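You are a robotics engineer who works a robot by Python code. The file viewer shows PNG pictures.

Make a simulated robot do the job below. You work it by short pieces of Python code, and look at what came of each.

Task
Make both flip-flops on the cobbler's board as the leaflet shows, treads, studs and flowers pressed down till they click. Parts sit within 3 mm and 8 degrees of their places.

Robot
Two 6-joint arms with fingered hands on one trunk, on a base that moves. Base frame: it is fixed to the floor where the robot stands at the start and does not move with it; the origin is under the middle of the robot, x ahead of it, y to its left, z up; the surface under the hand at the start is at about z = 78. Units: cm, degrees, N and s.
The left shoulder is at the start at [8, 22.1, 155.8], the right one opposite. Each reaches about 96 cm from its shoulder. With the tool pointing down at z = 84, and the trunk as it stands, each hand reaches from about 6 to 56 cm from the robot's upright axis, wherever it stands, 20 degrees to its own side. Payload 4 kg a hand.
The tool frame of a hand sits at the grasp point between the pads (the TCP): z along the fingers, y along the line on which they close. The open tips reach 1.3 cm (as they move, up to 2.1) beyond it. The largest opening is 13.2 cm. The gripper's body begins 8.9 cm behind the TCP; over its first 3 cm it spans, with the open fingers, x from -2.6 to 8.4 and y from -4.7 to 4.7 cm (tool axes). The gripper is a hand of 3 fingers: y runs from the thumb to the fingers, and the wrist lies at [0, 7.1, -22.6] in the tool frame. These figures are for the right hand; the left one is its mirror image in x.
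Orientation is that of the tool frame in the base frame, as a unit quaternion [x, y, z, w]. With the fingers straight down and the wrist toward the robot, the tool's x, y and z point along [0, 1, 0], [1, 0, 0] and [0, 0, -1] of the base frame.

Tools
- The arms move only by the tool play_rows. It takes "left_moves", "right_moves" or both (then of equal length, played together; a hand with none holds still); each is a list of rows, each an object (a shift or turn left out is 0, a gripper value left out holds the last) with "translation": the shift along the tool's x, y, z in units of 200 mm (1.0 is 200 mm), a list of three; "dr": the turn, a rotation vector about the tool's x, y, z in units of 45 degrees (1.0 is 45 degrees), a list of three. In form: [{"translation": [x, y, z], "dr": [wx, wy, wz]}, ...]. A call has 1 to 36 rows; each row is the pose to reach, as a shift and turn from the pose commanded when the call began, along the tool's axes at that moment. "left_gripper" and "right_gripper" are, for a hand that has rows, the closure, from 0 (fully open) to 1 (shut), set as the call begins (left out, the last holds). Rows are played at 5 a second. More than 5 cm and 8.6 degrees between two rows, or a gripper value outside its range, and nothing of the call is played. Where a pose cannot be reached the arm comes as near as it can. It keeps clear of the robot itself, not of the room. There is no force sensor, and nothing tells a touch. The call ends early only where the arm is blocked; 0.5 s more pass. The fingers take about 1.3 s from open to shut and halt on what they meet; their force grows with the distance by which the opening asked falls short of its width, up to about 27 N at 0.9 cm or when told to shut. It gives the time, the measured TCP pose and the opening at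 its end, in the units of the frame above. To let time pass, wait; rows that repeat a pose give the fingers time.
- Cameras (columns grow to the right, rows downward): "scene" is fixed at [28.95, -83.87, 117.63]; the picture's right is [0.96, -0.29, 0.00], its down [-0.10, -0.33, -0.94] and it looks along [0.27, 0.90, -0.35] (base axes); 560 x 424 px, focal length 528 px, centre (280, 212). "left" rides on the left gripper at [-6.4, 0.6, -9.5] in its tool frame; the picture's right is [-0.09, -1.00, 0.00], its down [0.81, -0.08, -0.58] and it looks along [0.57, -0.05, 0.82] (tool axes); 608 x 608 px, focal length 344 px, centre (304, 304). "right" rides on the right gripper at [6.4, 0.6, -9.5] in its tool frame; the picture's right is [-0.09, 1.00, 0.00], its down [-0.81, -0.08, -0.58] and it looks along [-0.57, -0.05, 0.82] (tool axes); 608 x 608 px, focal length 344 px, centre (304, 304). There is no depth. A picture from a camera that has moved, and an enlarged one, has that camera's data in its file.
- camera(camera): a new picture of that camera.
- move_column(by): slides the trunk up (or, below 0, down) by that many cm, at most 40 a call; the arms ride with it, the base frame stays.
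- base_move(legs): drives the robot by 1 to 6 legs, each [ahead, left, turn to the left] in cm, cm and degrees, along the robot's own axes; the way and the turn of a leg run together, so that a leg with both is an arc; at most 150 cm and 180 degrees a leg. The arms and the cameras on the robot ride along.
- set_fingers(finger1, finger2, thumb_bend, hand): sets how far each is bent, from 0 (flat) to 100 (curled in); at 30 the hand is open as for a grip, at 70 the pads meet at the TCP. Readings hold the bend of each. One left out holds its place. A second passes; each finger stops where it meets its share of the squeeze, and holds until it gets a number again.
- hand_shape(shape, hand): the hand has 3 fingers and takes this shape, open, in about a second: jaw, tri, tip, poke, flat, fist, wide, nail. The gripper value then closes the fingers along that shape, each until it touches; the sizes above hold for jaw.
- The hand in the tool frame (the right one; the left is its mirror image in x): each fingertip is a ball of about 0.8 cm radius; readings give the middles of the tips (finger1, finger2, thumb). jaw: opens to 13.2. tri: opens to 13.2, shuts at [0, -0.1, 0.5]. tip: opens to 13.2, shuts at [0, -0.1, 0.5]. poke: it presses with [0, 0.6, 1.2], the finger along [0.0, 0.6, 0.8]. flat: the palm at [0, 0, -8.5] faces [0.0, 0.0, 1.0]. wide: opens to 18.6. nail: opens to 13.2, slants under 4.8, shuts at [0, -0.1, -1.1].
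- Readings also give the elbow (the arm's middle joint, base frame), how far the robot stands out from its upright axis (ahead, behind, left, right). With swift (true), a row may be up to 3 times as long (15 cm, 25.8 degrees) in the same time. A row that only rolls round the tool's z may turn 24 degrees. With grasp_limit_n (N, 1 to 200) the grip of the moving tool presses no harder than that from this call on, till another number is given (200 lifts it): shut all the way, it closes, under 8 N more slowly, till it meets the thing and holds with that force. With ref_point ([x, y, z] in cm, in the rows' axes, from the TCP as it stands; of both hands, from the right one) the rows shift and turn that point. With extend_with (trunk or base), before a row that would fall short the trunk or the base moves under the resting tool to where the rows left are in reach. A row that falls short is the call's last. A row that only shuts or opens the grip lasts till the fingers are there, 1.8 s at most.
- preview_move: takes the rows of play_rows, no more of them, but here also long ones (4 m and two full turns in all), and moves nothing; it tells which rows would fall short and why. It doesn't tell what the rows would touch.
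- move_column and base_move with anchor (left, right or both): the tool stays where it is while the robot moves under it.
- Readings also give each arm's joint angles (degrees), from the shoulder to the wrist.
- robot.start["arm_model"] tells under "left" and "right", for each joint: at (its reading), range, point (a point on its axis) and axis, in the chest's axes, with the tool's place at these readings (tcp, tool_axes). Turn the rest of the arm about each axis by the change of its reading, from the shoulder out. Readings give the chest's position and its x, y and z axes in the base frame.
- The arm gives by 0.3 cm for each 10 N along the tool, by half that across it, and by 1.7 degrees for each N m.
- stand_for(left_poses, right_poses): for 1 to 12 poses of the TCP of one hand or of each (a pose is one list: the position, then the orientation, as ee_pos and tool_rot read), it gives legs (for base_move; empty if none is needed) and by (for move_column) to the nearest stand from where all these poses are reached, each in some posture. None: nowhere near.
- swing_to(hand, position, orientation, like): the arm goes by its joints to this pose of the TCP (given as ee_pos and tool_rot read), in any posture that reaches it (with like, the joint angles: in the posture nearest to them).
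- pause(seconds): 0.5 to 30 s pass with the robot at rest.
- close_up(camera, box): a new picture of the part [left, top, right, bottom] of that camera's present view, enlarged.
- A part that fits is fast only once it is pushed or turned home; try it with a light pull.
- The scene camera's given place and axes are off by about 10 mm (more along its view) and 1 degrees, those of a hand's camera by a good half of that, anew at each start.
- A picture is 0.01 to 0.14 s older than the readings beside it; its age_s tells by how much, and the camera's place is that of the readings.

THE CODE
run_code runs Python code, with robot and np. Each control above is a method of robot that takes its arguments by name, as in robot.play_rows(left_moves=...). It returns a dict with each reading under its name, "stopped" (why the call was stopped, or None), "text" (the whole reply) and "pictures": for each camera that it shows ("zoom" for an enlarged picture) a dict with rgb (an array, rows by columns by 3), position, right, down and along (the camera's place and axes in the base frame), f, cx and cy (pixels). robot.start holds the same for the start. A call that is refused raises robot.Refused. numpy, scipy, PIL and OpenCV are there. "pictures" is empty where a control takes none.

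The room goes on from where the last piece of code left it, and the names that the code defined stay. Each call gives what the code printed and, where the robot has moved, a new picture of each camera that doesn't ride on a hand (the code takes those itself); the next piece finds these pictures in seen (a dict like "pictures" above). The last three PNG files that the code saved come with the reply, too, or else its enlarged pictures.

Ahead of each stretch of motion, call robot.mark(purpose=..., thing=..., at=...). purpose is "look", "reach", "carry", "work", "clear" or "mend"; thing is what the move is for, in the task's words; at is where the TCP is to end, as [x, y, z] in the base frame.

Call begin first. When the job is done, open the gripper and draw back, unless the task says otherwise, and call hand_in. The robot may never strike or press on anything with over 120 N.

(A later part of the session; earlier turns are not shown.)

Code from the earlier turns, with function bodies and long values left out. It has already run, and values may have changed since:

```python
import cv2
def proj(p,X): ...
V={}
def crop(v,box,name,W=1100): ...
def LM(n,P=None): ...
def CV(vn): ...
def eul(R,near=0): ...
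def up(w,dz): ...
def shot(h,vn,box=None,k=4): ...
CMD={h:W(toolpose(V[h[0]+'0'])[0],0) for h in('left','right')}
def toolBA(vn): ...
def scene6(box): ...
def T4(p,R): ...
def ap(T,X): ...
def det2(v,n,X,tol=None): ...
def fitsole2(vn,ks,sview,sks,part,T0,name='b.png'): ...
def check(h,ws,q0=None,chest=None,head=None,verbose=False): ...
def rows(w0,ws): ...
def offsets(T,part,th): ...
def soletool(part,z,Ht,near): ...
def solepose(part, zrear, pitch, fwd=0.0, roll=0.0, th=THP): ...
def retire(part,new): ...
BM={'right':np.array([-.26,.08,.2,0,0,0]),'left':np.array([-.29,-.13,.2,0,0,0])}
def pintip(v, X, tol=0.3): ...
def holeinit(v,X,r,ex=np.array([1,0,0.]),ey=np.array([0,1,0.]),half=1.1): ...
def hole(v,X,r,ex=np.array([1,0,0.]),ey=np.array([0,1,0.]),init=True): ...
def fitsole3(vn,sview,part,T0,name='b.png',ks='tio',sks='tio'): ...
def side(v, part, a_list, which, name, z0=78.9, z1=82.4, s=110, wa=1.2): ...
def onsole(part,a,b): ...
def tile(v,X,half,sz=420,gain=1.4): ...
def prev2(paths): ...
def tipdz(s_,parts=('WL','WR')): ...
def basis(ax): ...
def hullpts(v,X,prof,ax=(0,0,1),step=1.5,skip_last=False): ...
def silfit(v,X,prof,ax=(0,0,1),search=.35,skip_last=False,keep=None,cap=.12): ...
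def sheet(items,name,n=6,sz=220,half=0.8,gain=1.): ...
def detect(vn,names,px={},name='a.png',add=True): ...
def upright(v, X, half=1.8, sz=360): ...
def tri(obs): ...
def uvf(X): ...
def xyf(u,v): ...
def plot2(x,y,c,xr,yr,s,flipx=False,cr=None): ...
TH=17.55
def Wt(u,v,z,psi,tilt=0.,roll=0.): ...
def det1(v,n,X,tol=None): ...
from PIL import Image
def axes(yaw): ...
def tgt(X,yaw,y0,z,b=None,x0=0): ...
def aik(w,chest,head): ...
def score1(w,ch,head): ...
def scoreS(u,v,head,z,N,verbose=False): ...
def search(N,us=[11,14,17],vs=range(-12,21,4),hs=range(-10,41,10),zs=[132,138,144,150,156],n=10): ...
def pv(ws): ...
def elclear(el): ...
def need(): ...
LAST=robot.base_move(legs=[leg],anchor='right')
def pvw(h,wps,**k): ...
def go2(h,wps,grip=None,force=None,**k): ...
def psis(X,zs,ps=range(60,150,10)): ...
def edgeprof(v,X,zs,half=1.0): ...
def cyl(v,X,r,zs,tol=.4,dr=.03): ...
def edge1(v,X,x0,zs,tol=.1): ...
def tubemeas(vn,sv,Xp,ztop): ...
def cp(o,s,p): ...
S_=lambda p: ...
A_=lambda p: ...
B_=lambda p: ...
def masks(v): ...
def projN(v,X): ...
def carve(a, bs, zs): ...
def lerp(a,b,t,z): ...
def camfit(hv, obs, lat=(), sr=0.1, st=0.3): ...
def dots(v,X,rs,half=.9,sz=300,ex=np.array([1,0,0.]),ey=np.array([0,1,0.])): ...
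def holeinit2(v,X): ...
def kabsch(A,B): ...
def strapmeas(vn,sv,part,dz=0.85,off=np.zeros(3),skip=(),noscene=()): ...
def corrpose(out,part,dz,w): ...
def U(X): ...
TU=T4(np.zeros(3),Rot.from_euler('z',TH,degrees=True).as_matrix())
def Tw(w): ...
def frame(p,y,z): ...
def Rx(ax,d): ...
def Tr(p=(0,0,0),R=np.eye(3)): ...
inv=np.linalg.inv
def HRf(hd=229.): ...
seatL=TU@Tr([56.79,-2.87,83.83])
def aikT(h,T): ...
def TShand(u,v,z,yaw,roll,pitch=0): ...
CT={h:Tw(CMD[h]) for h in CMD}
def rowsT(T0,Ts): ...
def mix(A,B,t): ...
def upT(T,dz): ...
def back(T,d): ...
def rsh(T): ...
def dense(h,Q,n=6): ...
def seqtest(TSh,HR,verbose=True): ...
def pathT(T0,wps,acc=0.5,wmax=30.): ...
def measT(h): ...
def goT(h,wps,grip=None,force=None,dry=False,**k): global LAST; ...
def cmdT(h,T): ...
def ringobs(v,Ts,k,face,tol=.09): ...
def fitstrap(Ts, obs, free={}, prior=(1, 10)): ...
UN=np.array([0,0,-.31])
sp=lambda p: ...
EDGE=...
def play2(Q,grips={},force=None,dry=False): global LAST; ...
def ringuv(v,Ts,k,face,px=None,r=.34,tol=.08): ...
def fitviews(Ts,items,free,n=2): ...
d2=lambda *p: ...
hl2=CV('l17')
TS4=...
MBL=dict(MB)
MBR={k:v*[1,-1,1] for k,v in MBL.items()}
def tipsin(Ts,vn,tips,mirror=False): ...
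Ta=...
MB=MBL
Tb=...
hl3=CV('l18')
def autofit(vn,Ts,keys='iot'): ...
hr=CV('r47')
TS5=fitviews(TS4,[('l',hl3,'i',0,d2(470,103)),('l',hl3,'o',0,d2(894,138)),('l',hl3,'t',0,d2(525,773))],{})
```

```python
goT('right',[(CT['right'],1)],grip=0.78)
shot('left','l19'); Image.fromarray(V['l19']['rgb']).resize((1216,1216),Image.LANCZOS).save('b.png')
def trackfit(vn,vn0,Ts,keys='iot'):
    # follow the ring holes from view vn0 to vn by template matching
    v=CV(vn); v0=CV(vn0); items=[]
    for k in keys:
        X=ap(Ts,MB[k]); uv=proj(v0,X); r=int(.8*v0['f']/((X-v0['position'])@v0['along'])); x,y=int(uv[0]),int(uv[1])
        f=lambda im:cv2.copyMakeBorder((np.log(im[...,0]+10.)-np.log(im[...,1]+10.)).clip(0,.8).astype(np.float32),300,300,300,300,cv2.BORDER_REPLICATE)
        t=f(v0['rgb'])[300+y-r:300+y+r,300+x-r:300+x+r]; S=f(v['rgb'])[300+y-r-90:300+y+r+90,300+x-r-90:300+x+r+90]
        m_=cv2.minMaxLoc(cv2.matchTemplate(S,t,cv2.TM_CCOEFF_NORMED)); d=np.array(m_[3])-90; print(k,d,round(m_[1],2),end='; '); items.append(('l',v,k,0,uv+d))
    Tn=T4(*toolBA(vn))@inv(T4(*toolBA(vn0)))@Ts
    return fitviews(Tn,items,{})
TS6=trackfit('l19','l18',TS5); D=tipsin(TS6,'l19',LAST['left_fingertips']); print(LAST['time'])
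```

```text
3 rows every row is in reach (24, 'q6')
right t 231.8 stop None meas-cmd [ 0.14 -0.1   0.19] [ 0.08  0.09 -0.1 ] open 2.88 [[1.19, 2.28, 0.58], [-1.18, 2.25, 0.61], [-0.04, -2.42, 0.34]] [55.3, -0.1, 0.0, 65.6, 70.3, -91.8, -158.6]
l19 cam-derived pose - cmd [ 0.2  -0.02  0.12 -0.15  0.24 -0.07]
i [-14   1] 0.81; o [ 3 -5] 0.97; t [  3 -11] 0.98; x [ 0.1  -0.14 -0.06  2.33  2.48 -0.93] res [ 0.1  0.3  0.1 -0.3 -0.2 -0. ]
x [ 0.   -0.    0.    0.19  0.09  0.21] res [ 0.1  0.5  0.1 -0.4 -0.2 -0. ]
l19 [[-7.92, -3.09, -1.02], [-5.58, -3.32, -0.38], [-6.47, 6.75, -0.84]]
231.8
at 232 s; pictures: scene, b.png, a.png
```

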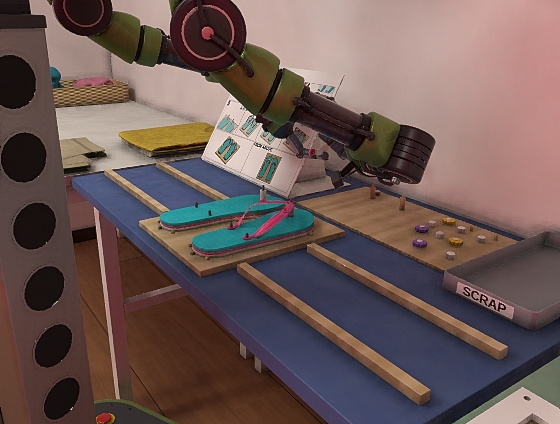

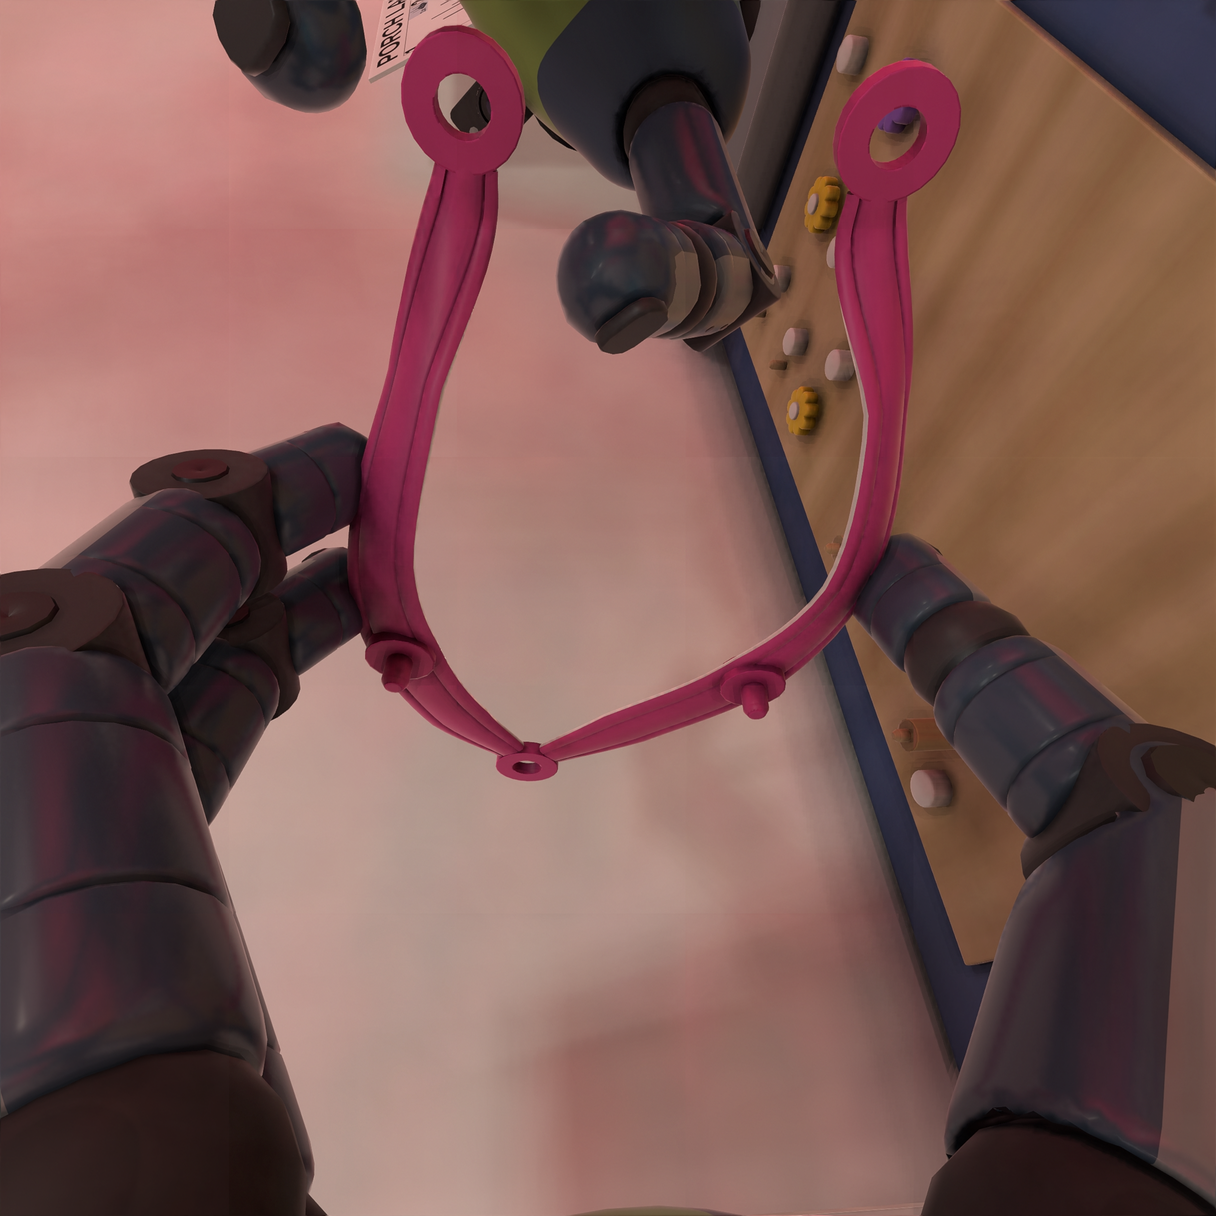

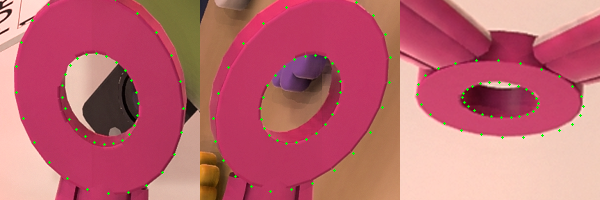

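```python
def pinkim(im): return cv2.copyMakeBorder((np.log(im[...,0]+10.)-np.log(im[...,1]+10.)).clip(0,.8).astype(np.float32),300,300,300,300,cv2.BORDER_REPLICATE)
def track(v0,uv,v,uv1,r,S=30):
    x,y=int(round(uv[0])),int(round(uv[1])); x1,y1=int(round(uv1[0])),int(round(uv1[1]))
    t=pinkim(v0['rgb'])[300+y-r:300+y+r,300+x-r:300+x+r]; I=pinkim(v['rgb'])[300+y1-r-S:300+y1+r+S,300+x1-r-S:300+x1+r+S]
    m_=cv2.minMaxLoc(cv2.matchTemplate(I,t,cv2.TM_CCOEFF_NORMED)); return uv+np.array(m_[3])-S+[x1-x,y1-y],m_[1]
v19=CV('l19'); obs=[]
for k in 'iot': obs.append(('l',v19,MB[k],ringuv(v19,TS6,k,0)[0],.03))
for k,px in (('pi',d2(393,680)),('po',d2(757,711))):
    uv,q=track(hl2,proj(hl2,ap(TS4,MB[k])),v19,px,30); print(k,uv,q); obs.append(('l',v19,MB[k],uv,.03))
TS7,_=fitstrap(TS6,obs); D=tipsin(TS7,'l19',LAST['left_fingertips']); HLa=D
S_=Tr(-BM['left'][:3])@upT(seatL@HLa,0.75+0.85); print(eul(S_[:3,:3],-70),U(S_[:3,3]))
Rb=back(CT['right'],5); Rp=cmdT('right',Tw(tgt(LM('st2'),TH+120,.3,88,np.zeros(3))))
TsR=pathT(CT['right'],[(Rb,5),(Rp,14)],wmax=40)
mA=mix(CT['left'],S_,.45); mA[2,3]=92; mB=mix(CT['left'],S_,.8); mB[2,3]=88.6
mB=T4(mB[:3,3],mix(CT['left'],S_,.97)[:3,:3]); mA=T4(mA[:3,3],mix(CT['left'],S_,.62)[:3,:3])
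TsL=pathT(CT['left'],[(mA,10),(mB,8),(upT(S_,1),6),(S_,3)],wmax=30)
for T in TsL[::2]:
    Q=np.array([U(ap(T@inv(HLa),e)) for e in EDGE]); print('minz %.1f'%Q[:,2].min(),'o ring',Q[5].round(1),'i ring',U(ap(T@inv(HLa),MB['i'])).round(1),'toe',Q[10].round(1),'thumb',U(ap(T,np.array([0,-6,1.]))).round(1),'fing',U(ap(T,np.array([1.2,5,1.3]))).round(1))
print(len(TsR),len(TsL)); play2({'right':list(TsR),'left':[CT['left']]*9+TsL},dry=True)
```

```text
pi [ 780.645 1360.109] 0.9968493580818176
po [1509.095 1419.62 ] 0.9941830039024353
x [-0.01  0.    0.   -1.59 -1.14 -0.39] res [-0.2  0.4  0.3 -0.2 -0.3  0.1  0.  -0.2  0.2 -0.1]
l19 [[-7.88, -3.12, -1.19], [-5.54, -3.35, -0.54], [-6.52, 6.72, -0.68]]
[-73.993  15.719   0.393] [49.893 -1.164 85.038]
minz 90.1 o ring [62.9 -9.1 91.6] i ring [64.2 -9.5 96.9] toe [77.1 -5.5 95.5] thumb [69.5 -6.3 88.3] fing [71.6 -7.9 99.1]
minz 89.7 o ring [61.3 -8.1 90.7] i ring [62.5 -9.4 96. ] toe [75.5 -5.4 95.1] thumb [67.9 -4.9 88. ] fing [69.9 -8.2 98.3]
minz 89.1 o ring [59.1 -6.7 89.8] i ring [60.4 -9.1 94.7] toe [73.5 -5.2 94.6] thumb [65.9 -3.1 87.7] fing [67.8 -8.6 97.2]
minz 88.5 o ring [57.1 -5.2 89.1] i ring [58.2 -8.6 93.3] toe [71.4 -5.1 94.1] thumb [63.9 -1.5 87.7] fing [65.7 -8.8 95.9]
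minz 88.1 o ring [55.  -3.8 88.5] i ring [56.1 -8.  92. ] toe [69.3 -5.  93.4] thumb [61.9  0.  87.9] fing [63.5 -8.8 94.4]
minz 87.4 o ring [52.5 -2.3 87.7] i ring [53.5 -7.1 90.3] toe [66.8 -4.7 92.2] thumb [59.5  1.4 87.9] fing [60.9 -8.5 92.5]
minz 86.6 o ring [49.8 -0.7 86.7] i ring [50.7 -6.  88.3] toe [64.1 -4.3 90.6] thumb [56.9  2.7 87.6] fing [58.1 -8.  90.2]
minz 85.8 o ring [47.2  0.6 85.8] i ring [48.1 -4.9 86.5] toe [61.4 -3.8 89. ] thumb [54.3  3.7 87.2] fing [55.4 -7.3 88. ]
minz 84.7 o ring [45.2  1.3 84.7] i ring [46.  -4.2 85.1] toe [59.3 -3.3 87.7] thumb [52.3  4.3 86.3] fing [53.3 -6.7 86.5]
minz 83.5 o ring [43.5  1.8 83.5] i ring [44.3 -3.7 83.8] toe [57.7 -2.9 86.4] thumb [50.7  4.7 85.1] fing [51.6 -6.3 85.1]
minz 82.6 o ring [43.2  1.9 82.6] i ring [44.  -3.6 82.9] toe [57.3 -2.8 85.5] thumb [50.3  4.8 84.2] fing [51.3 -6.2 84.2]
21 22
31 rows every row is in reach
at 232 s; pictures: scene
```

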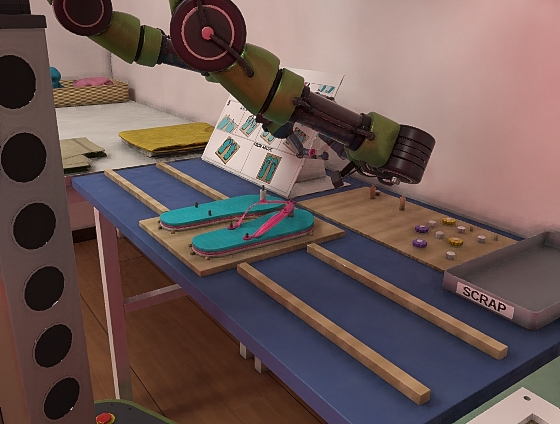

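```python
robot.mark(purpose='clear',thing='left strap',at=Rb[:3,3].tolist())
goT('right',[(Rb,6)],acc=.4)
shot('left','l20',[152,0,532,456]); v20=CV('l20')
for k in ['i','o','t','pi','po']:
    uv=proj(v19,ap(TS7,MB[k])); u1,q=track(v19,uv,v20,uv,30 if k[0]=='p' else 60); print(k,(u1-uv).round(1),round(q,2))
print(LAST['left_fingertips'],LAST['left_opening'])
```

```text
7 rows every row is in reach (20, 'q6')
right t 233.6 stop None meas-cmd [ 0.16 -0.09  0.08] [ 0.09  0.18 -0.16] open 2.88 [[1.19, 2.28, 0.58], [-1.18, 2.25, 0.61], [-0.04, -2.42, 0.34]] [61.2, 6.6, 0.0, 55.2, 67.3, -95.4, -164.0]
l20 cam-derived pose - cmd [ 0.2  -0.02  0.12 -0.15  0.23 -0.06]
i [1. 0.] 0.98
o [0. 0.] 1.0
t [0. 0.] 1.0
pi [0. 0.] 1.0
po [0. 0.] 1.0
[[-1.24, 4.83, 0.5], [1.19, 4.99, 0.51], [-0.05, -5.05, 0.37]] 7.98
at 234 s; pictures: scene, 2068_zoom.png, 2069_zoom.png, 2070_zoom.png
```

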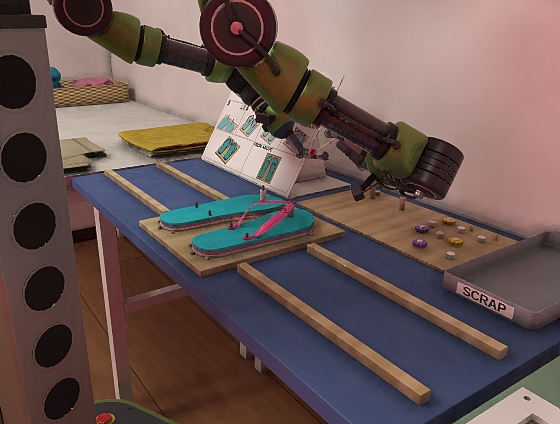

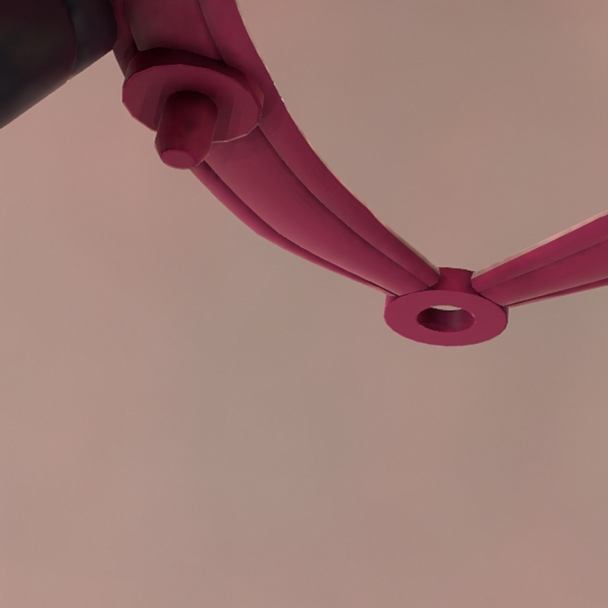

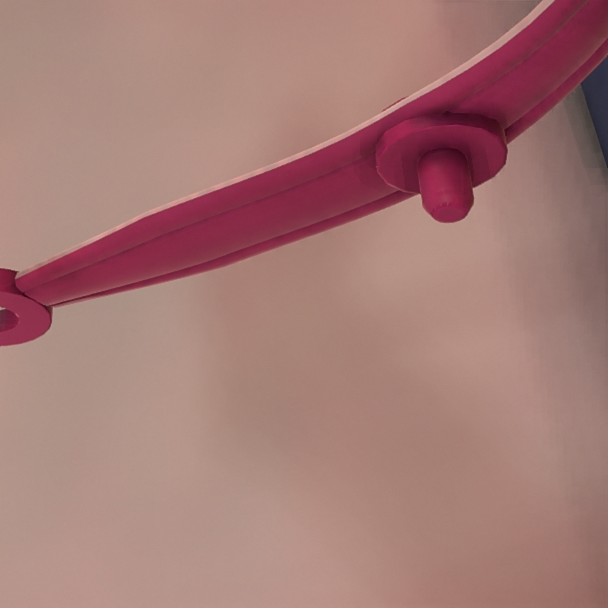

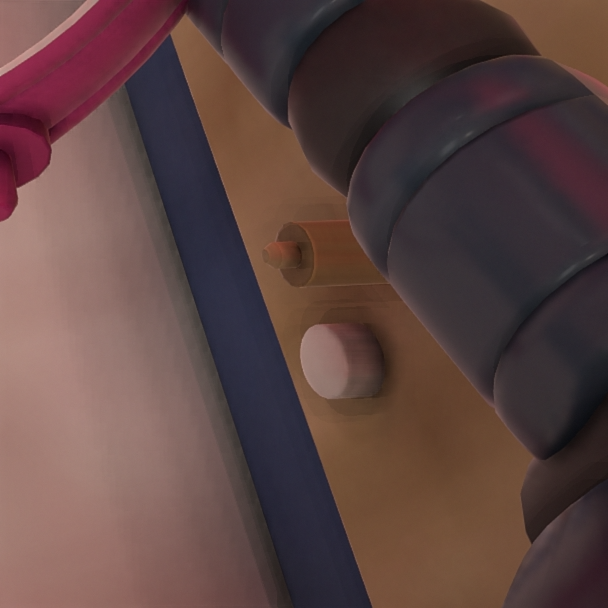

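```python
Rp=cmdT('right',Tw(tgt(LM('st1'),TH+120,.3,85,np.zeros(3))))
mR=mix(CT['right'],Rp,.55); mR[2,3]=91.5
TsR=pathT(CT['right'],[(mR,14),(Rp,12)],wmax=36)
for T in TsR[::3]: print(U(T[:3,3]).round(0),'cam',U(ap(T,np.array([8.4,.6,-10.5]))).round(0),'wrist',U(ap(T,np.array([0,7,-22.6]))).round(0))
robot.mark(purpose='carry',thing='left strap',at=upT(S_,-1.6)[:3,3].tolist())
play2({'right':TsR,'left':list(TsL)})
shot('left','l21'); Image.fromarray(V['l21']['rgb']).resize((1216,1216),Image.LANCZOS).save('b.png')
V['s11']=s11=scene6([180,150,290,230]); crop(s11,[180*6,155*6,290*6,230*6],'d.png',1200)
```

```text
[ 65. -15.  95.] cam [ 60. -25.  88.] wrist [ 63. -39.  96.]
[ 66. -19.  94.] cam [ 60. -31.  90.] wrist [ 64. -42. 102.]
[ 68. -24.  93.] cam [ 61. -36.  93.] wrist [ 64. -42. 108.]
[ 69. -29.  91.] cam [ 62. -39.  96.] wrist [ 65. -40. 111.]
[ 70. -34.  88.] cam [ 63. -41.  96.] wrist [ 66. -36. 111.]
[ 71. -38.  85.] cam [ 63. -42.  95.] wrist [ 67. -33. 108.]
22 rows every row is in reach
right t 238.4 stop None meas-cmd [ 0.14 -0.12  0.16] [ 0.2  -0.16 -0.11] open 2.88 [[1.18, 2.17, 0.64], [-1.18, 2.25, 0.61], [-0.04, -2.42, 0.34]] [49.7, -0.7, 0.0, 85.9, -27.2, -53.8, -134.5]
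left t 238.4 stop None meas-cmd [0.13 0.02 0.11] [-0.02 -0.12 -0.05] open 7.92 [[-1.24, 4.83, 0.5], [1.19, 4.99, 0.51], [-0.05, -5.05, 0.37]] [-72.8, 7.6, 0.0, 74.9, -37.8, -102.9, -39.7]
l21 cam-derived pose - cmd [ 0.16 -0.03  0.19 -0.15  0.12 -0.08]
at 238 s; pictures: scene, b.png, d.png
```

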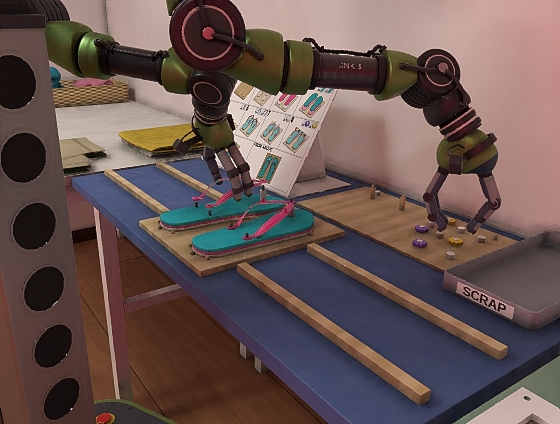

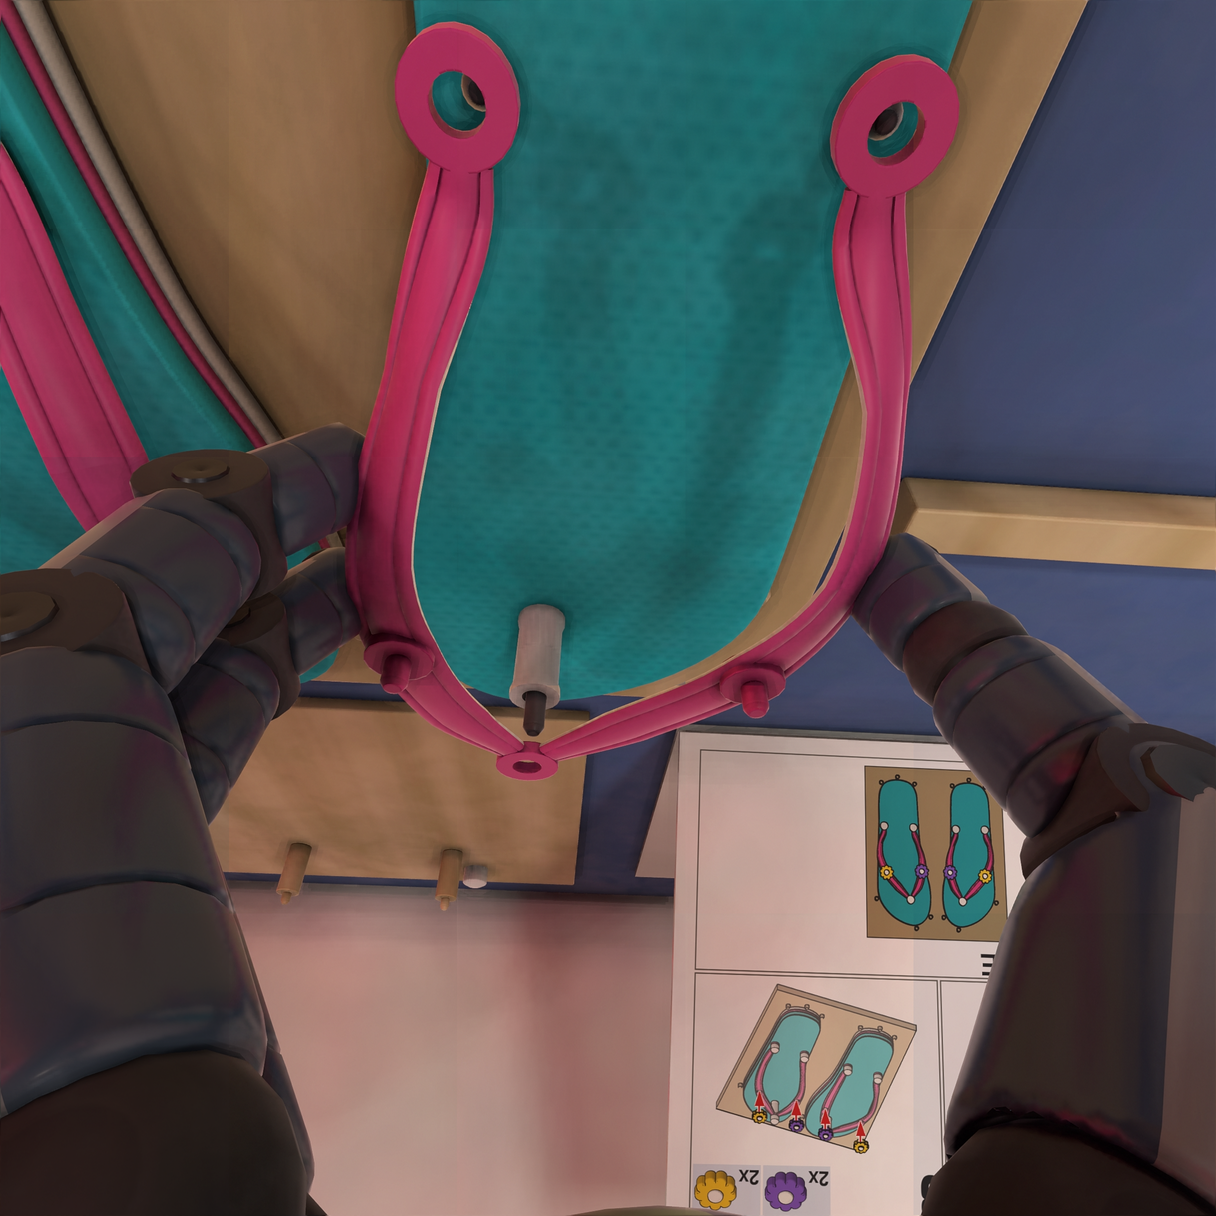

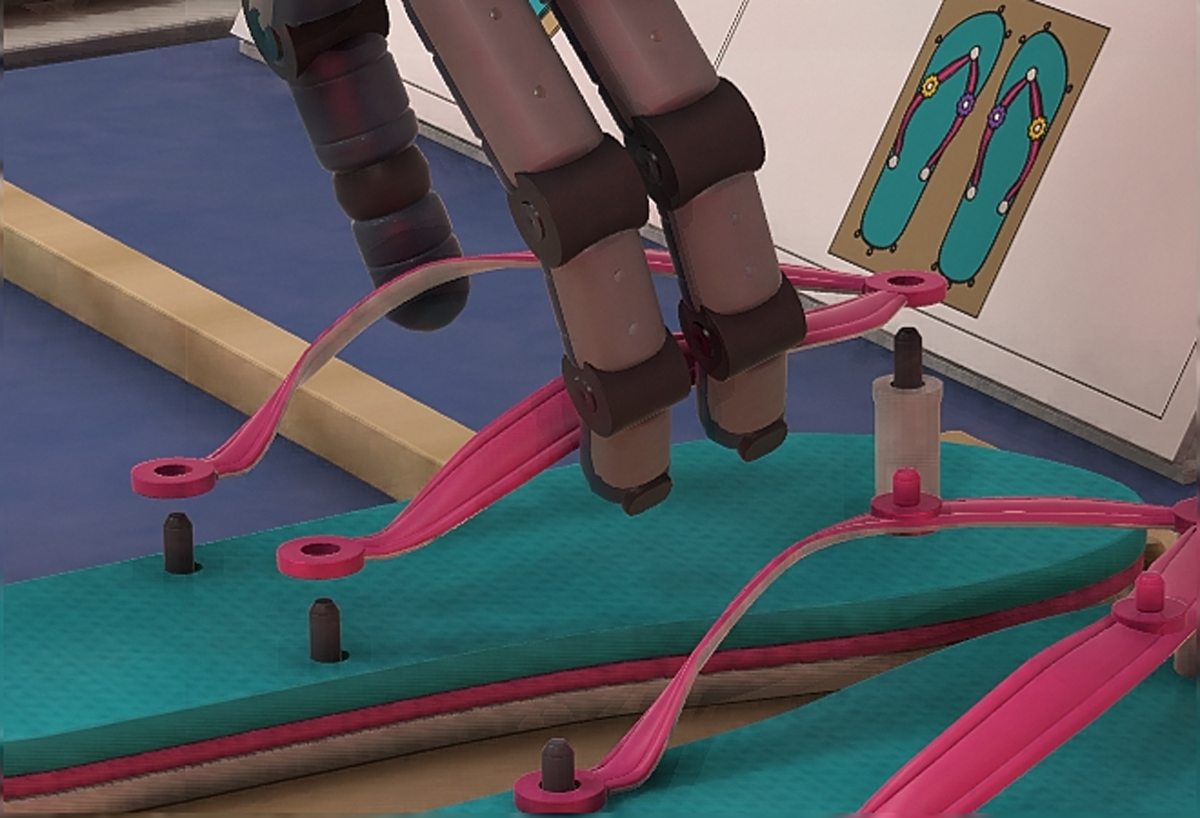

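```python
out,hv2=strapmeas('l21',s11,'WL',dz=.9)
w=corrpose(out,'WL',0.45,CMD['left']); print(w-CMD['left'])
```

```text
pin fit 130 [0.023 0.011] rms px 0.4
pin fit 155 [0.007 0.064] rms px 0.4
cam [ 0.01 -0.02 -0.11 -0.    0.    0.02] res [-0.1 -0.  -0.1  0.   0.2]
i ring-pin uvz [-0.106 -0.122  0.985] [0.005, 0.016]
o ring-pin uvz [-0.116 -0.155  0.902] [0.004, 0.011]
  toe by length [-0.091 -0.071  0.892]
t ring-pin uvz [-0.104 -0.069  0.907] [0.007, 0.022]
rot uvz [ 0.88 -0.29 -0.12] fit [[-0.007, -0.001, -0.001], [-0.003, 0.015, 0.0], [0.009, -0.015, 0.001]]
[ 0.071  0.12  -0.465 -0.375  0.265  0.92 ]
at 238 s; pictures: a.png
```

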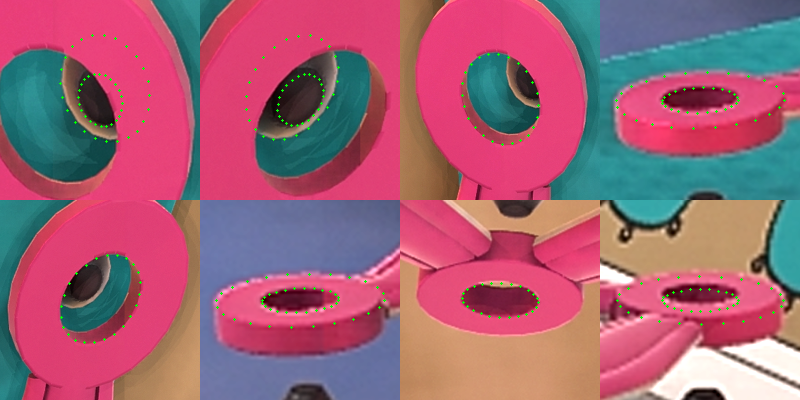

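```python
goT('left',[(Tw(w),1.0)])
shot('left','l22',[152,0,532,456])
V['s11']=s11=scene6([180,150,290,230]); crop(s11,[180*6,155*6,290*6,230*6],'d.png',1000)
out,hv2=strapmeas('l22',s11,'WL',dz=.45)
w=corrpose(out,'WL',-0.72,CMD['left']); print(w-CMD['left'])
```

```text
5 rows every row is in reach (12, 'q6')
left t 239.8 stop None meas-cmd [ 0.03 -0.24  0.12] [-0.01 -0.22  0.2 ] open 7.92 [[-1.24, 4.83, 0.5], [1.19, 4.99, 0.51], [-0.05, -5.05, 0.37]] [-73.2, 8.2, 0.0, 73.1, -38.4, -102.6, -38.8]
l22 cam-derived pose - cmd [ 0.16 -0.17  0.05  0.1   0.17  0.01]
pin fit 180 [ 0.023 -0.057] rms px 0.3
pin fit 185 [ 0.028 -0.078] rms px 0.3
cam [-0.03  0.06  0.04  0.    0.   -0.  ] res [ 0. -0.  0.  0. -0.]
i ring-pin uvz [-0.041 -0.061  0.45 ] [0.005, 0.014]
o ring-pin uvz [-0.057 -0.086  0.427] [0.001, 0.004]
  toe by length [-0.044 -0.028  0.45 ]
t ring-pin uvz [-0.039 -0.028  0.459] [0.01, 0.03]
rot uvz [ 0.24  0.05 -0.16] fit [[0.004, 0.001, 0.001], [-0.006, 0.011, -0.0], [0.002, -0.012, -0.0]]
[ 0.031  0.061 -1.165 -0.229 -0.058  0.247]
at 240 s; pictures: scene, d.png, a.png
```

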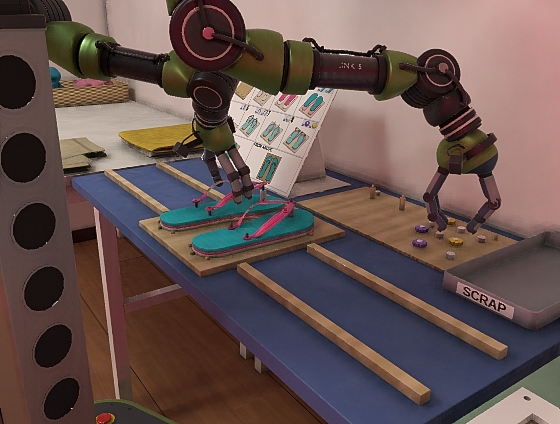

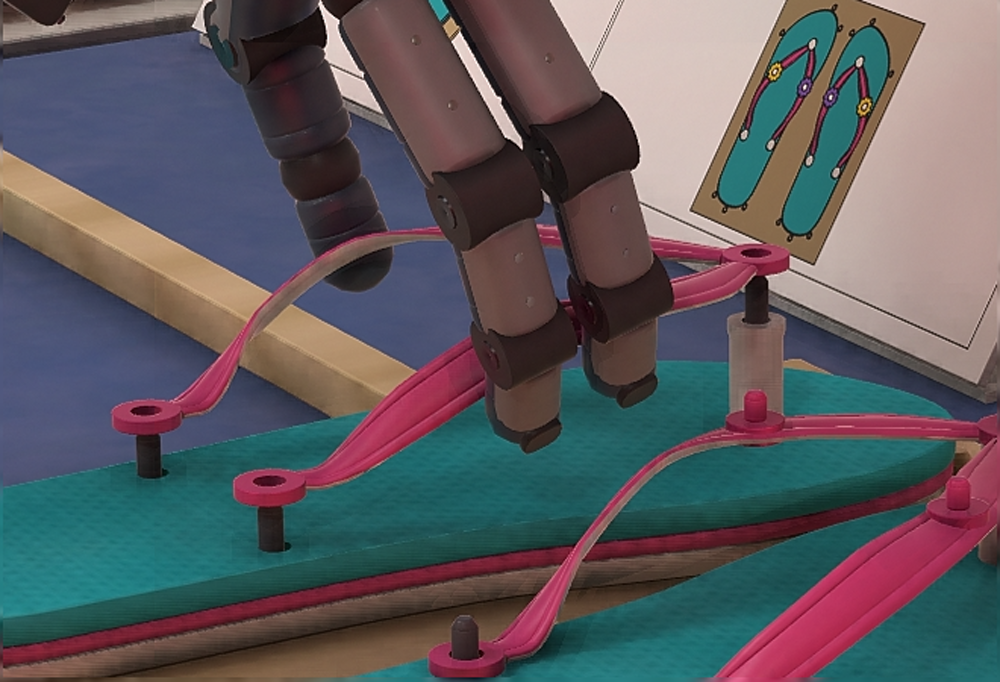

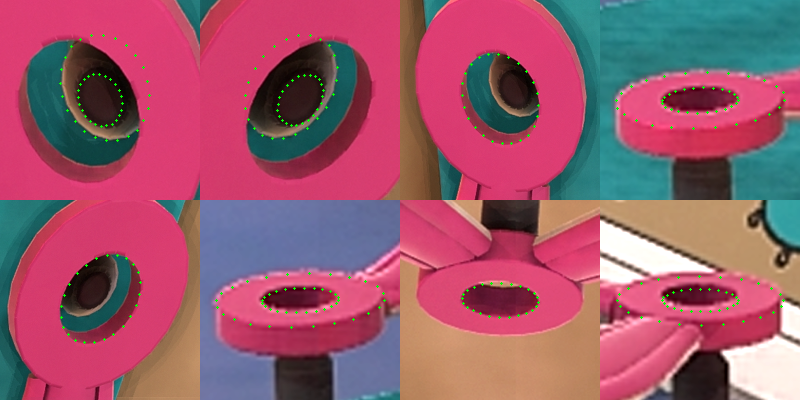

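```python
w[1]-=.04
goT('left',[(Tw(up(w,1.0)),.6),(Tw(w),1.2)])
shot('left','l23'); Image.fromarray(V['l23']['rgb']).resize((1216,1216),Image.LANCZOS).save('b.png')
V['s11']=s11=scene6([180,150,290,230]); crop(s11,[180*6,155*6,290*6,230*6],'d.png',1000)
```

```text
9 rows every row is in reach (13, 'q6')
left t 242.0 stop None meas-cmd [-0.   -0.1   0.01] [-0.32 -0.36  0.24] open 7.92 [[-1.18, 4.71, 0.51], [1.19, 4.99, 0.51], [0.04, -4.9, 0.39]] [-73.0, 8.9, 0.0, 70.1, -38.2, -100.7, -37.5]
l23 cam-derived pose - cmd [ 0.2   0.06  0.04  0.3   0.23 -0.38]
at 242 s; pictures: scene, b.png, d.png
```

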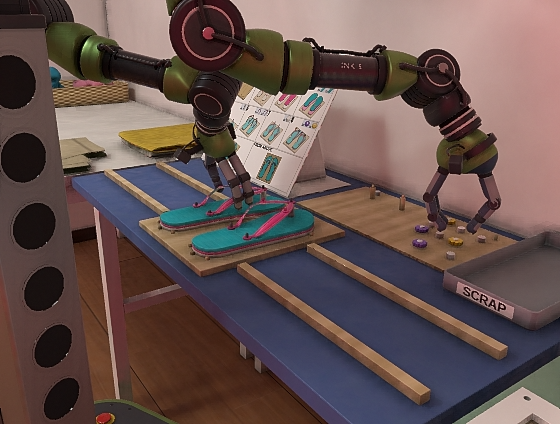

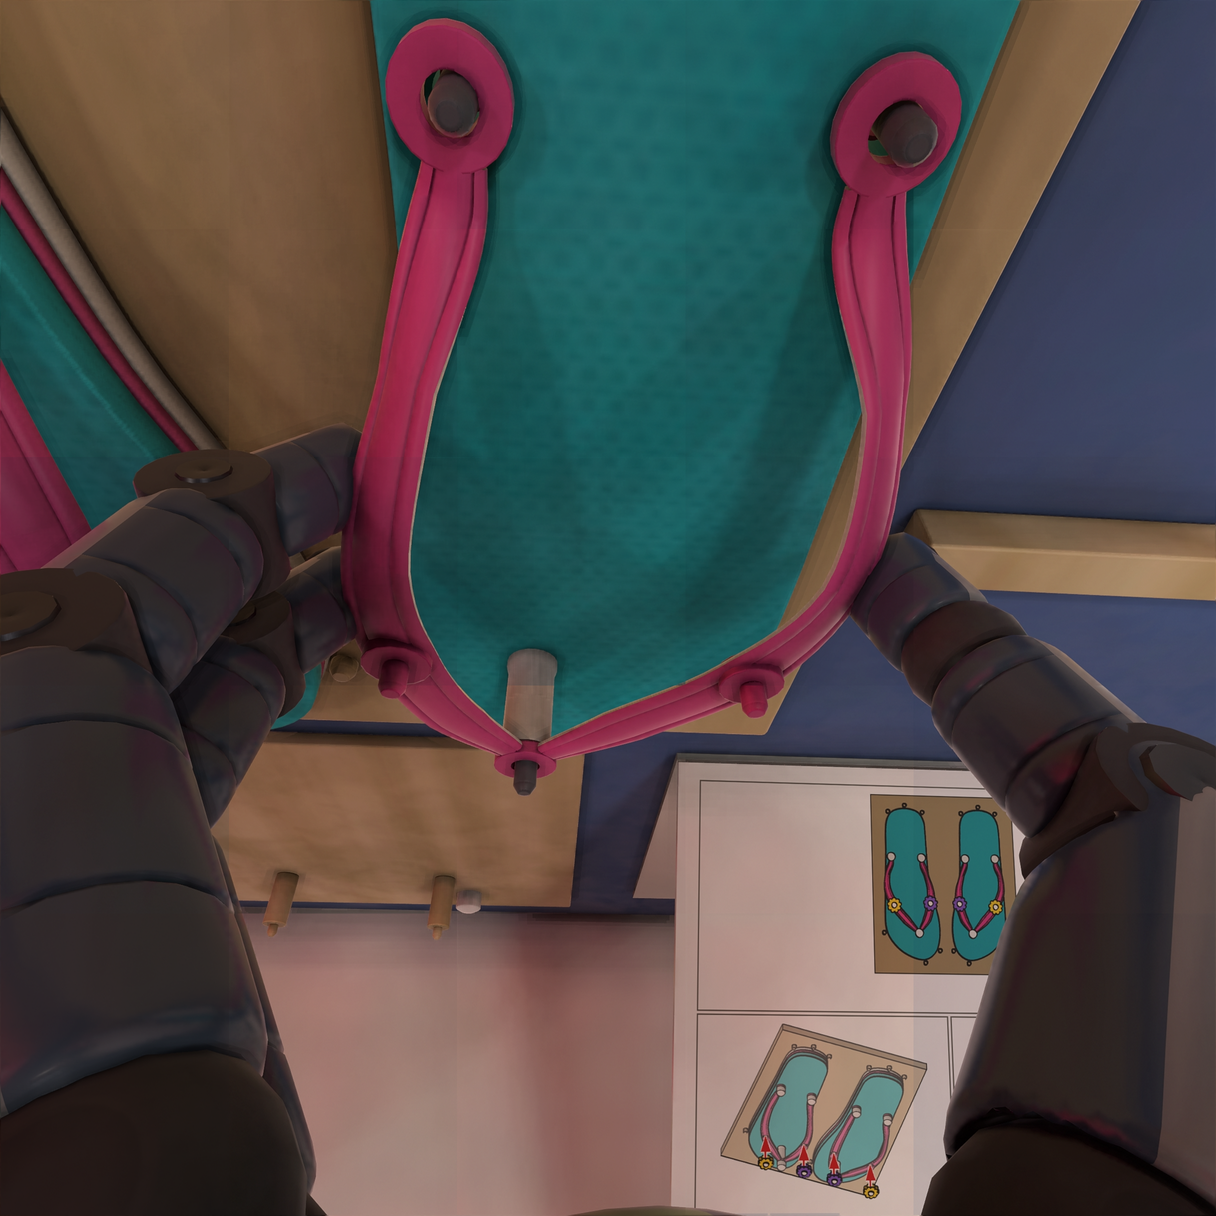

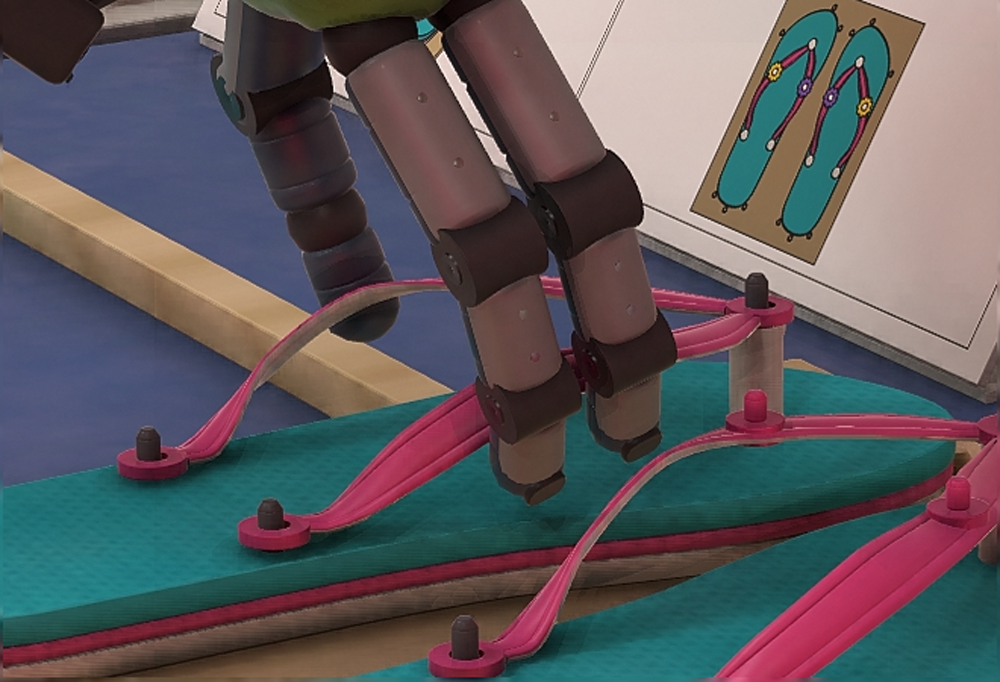

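```python
T0=CT['left']; Lp=Tw(Wt(40,34,92,-50))
robot.mark(purpose='clear',thing='left strap',at=Lp[:3,3].tolist())
m_=mix(T0,Lp,.2); m_[2,3]=89.5
goT('left',[(upT(T0,.04),.1),(upT(T0,3.4),5),(m_,12),(Lp,20)],grip=0.24)
V['s14']=s14=scene6([180,150,320,262]); crop(s14,[180*6,165*6,320*6,250*6],'d.png',1400)
shot('right','r48'); Image.fromarray(V['r48']['rgb']).resize((1216,1216),Image.LANCZOS).save('b.png')
```

```text
19 rows every row is in reach (0, 'q6')
left t 247.2 stop None meas-cmd [ 0.17 -0.17  0.05] [ 0.    0.   -0.16] open 9.89 [[-1.17, 5.82, 0.51], [1.12, 5.82, 0.62], [-0.03, -5.93, 0.45]] [-14.7, -12.8, 0.0, 109.6, -37.7, -114.0, -70.8]
r48 cam-derived pose - cmd [ 0.11  0.21  0.13 -0.   -0.26  0.06]
at 247 s; pictures: scene, d.png, b.png
```

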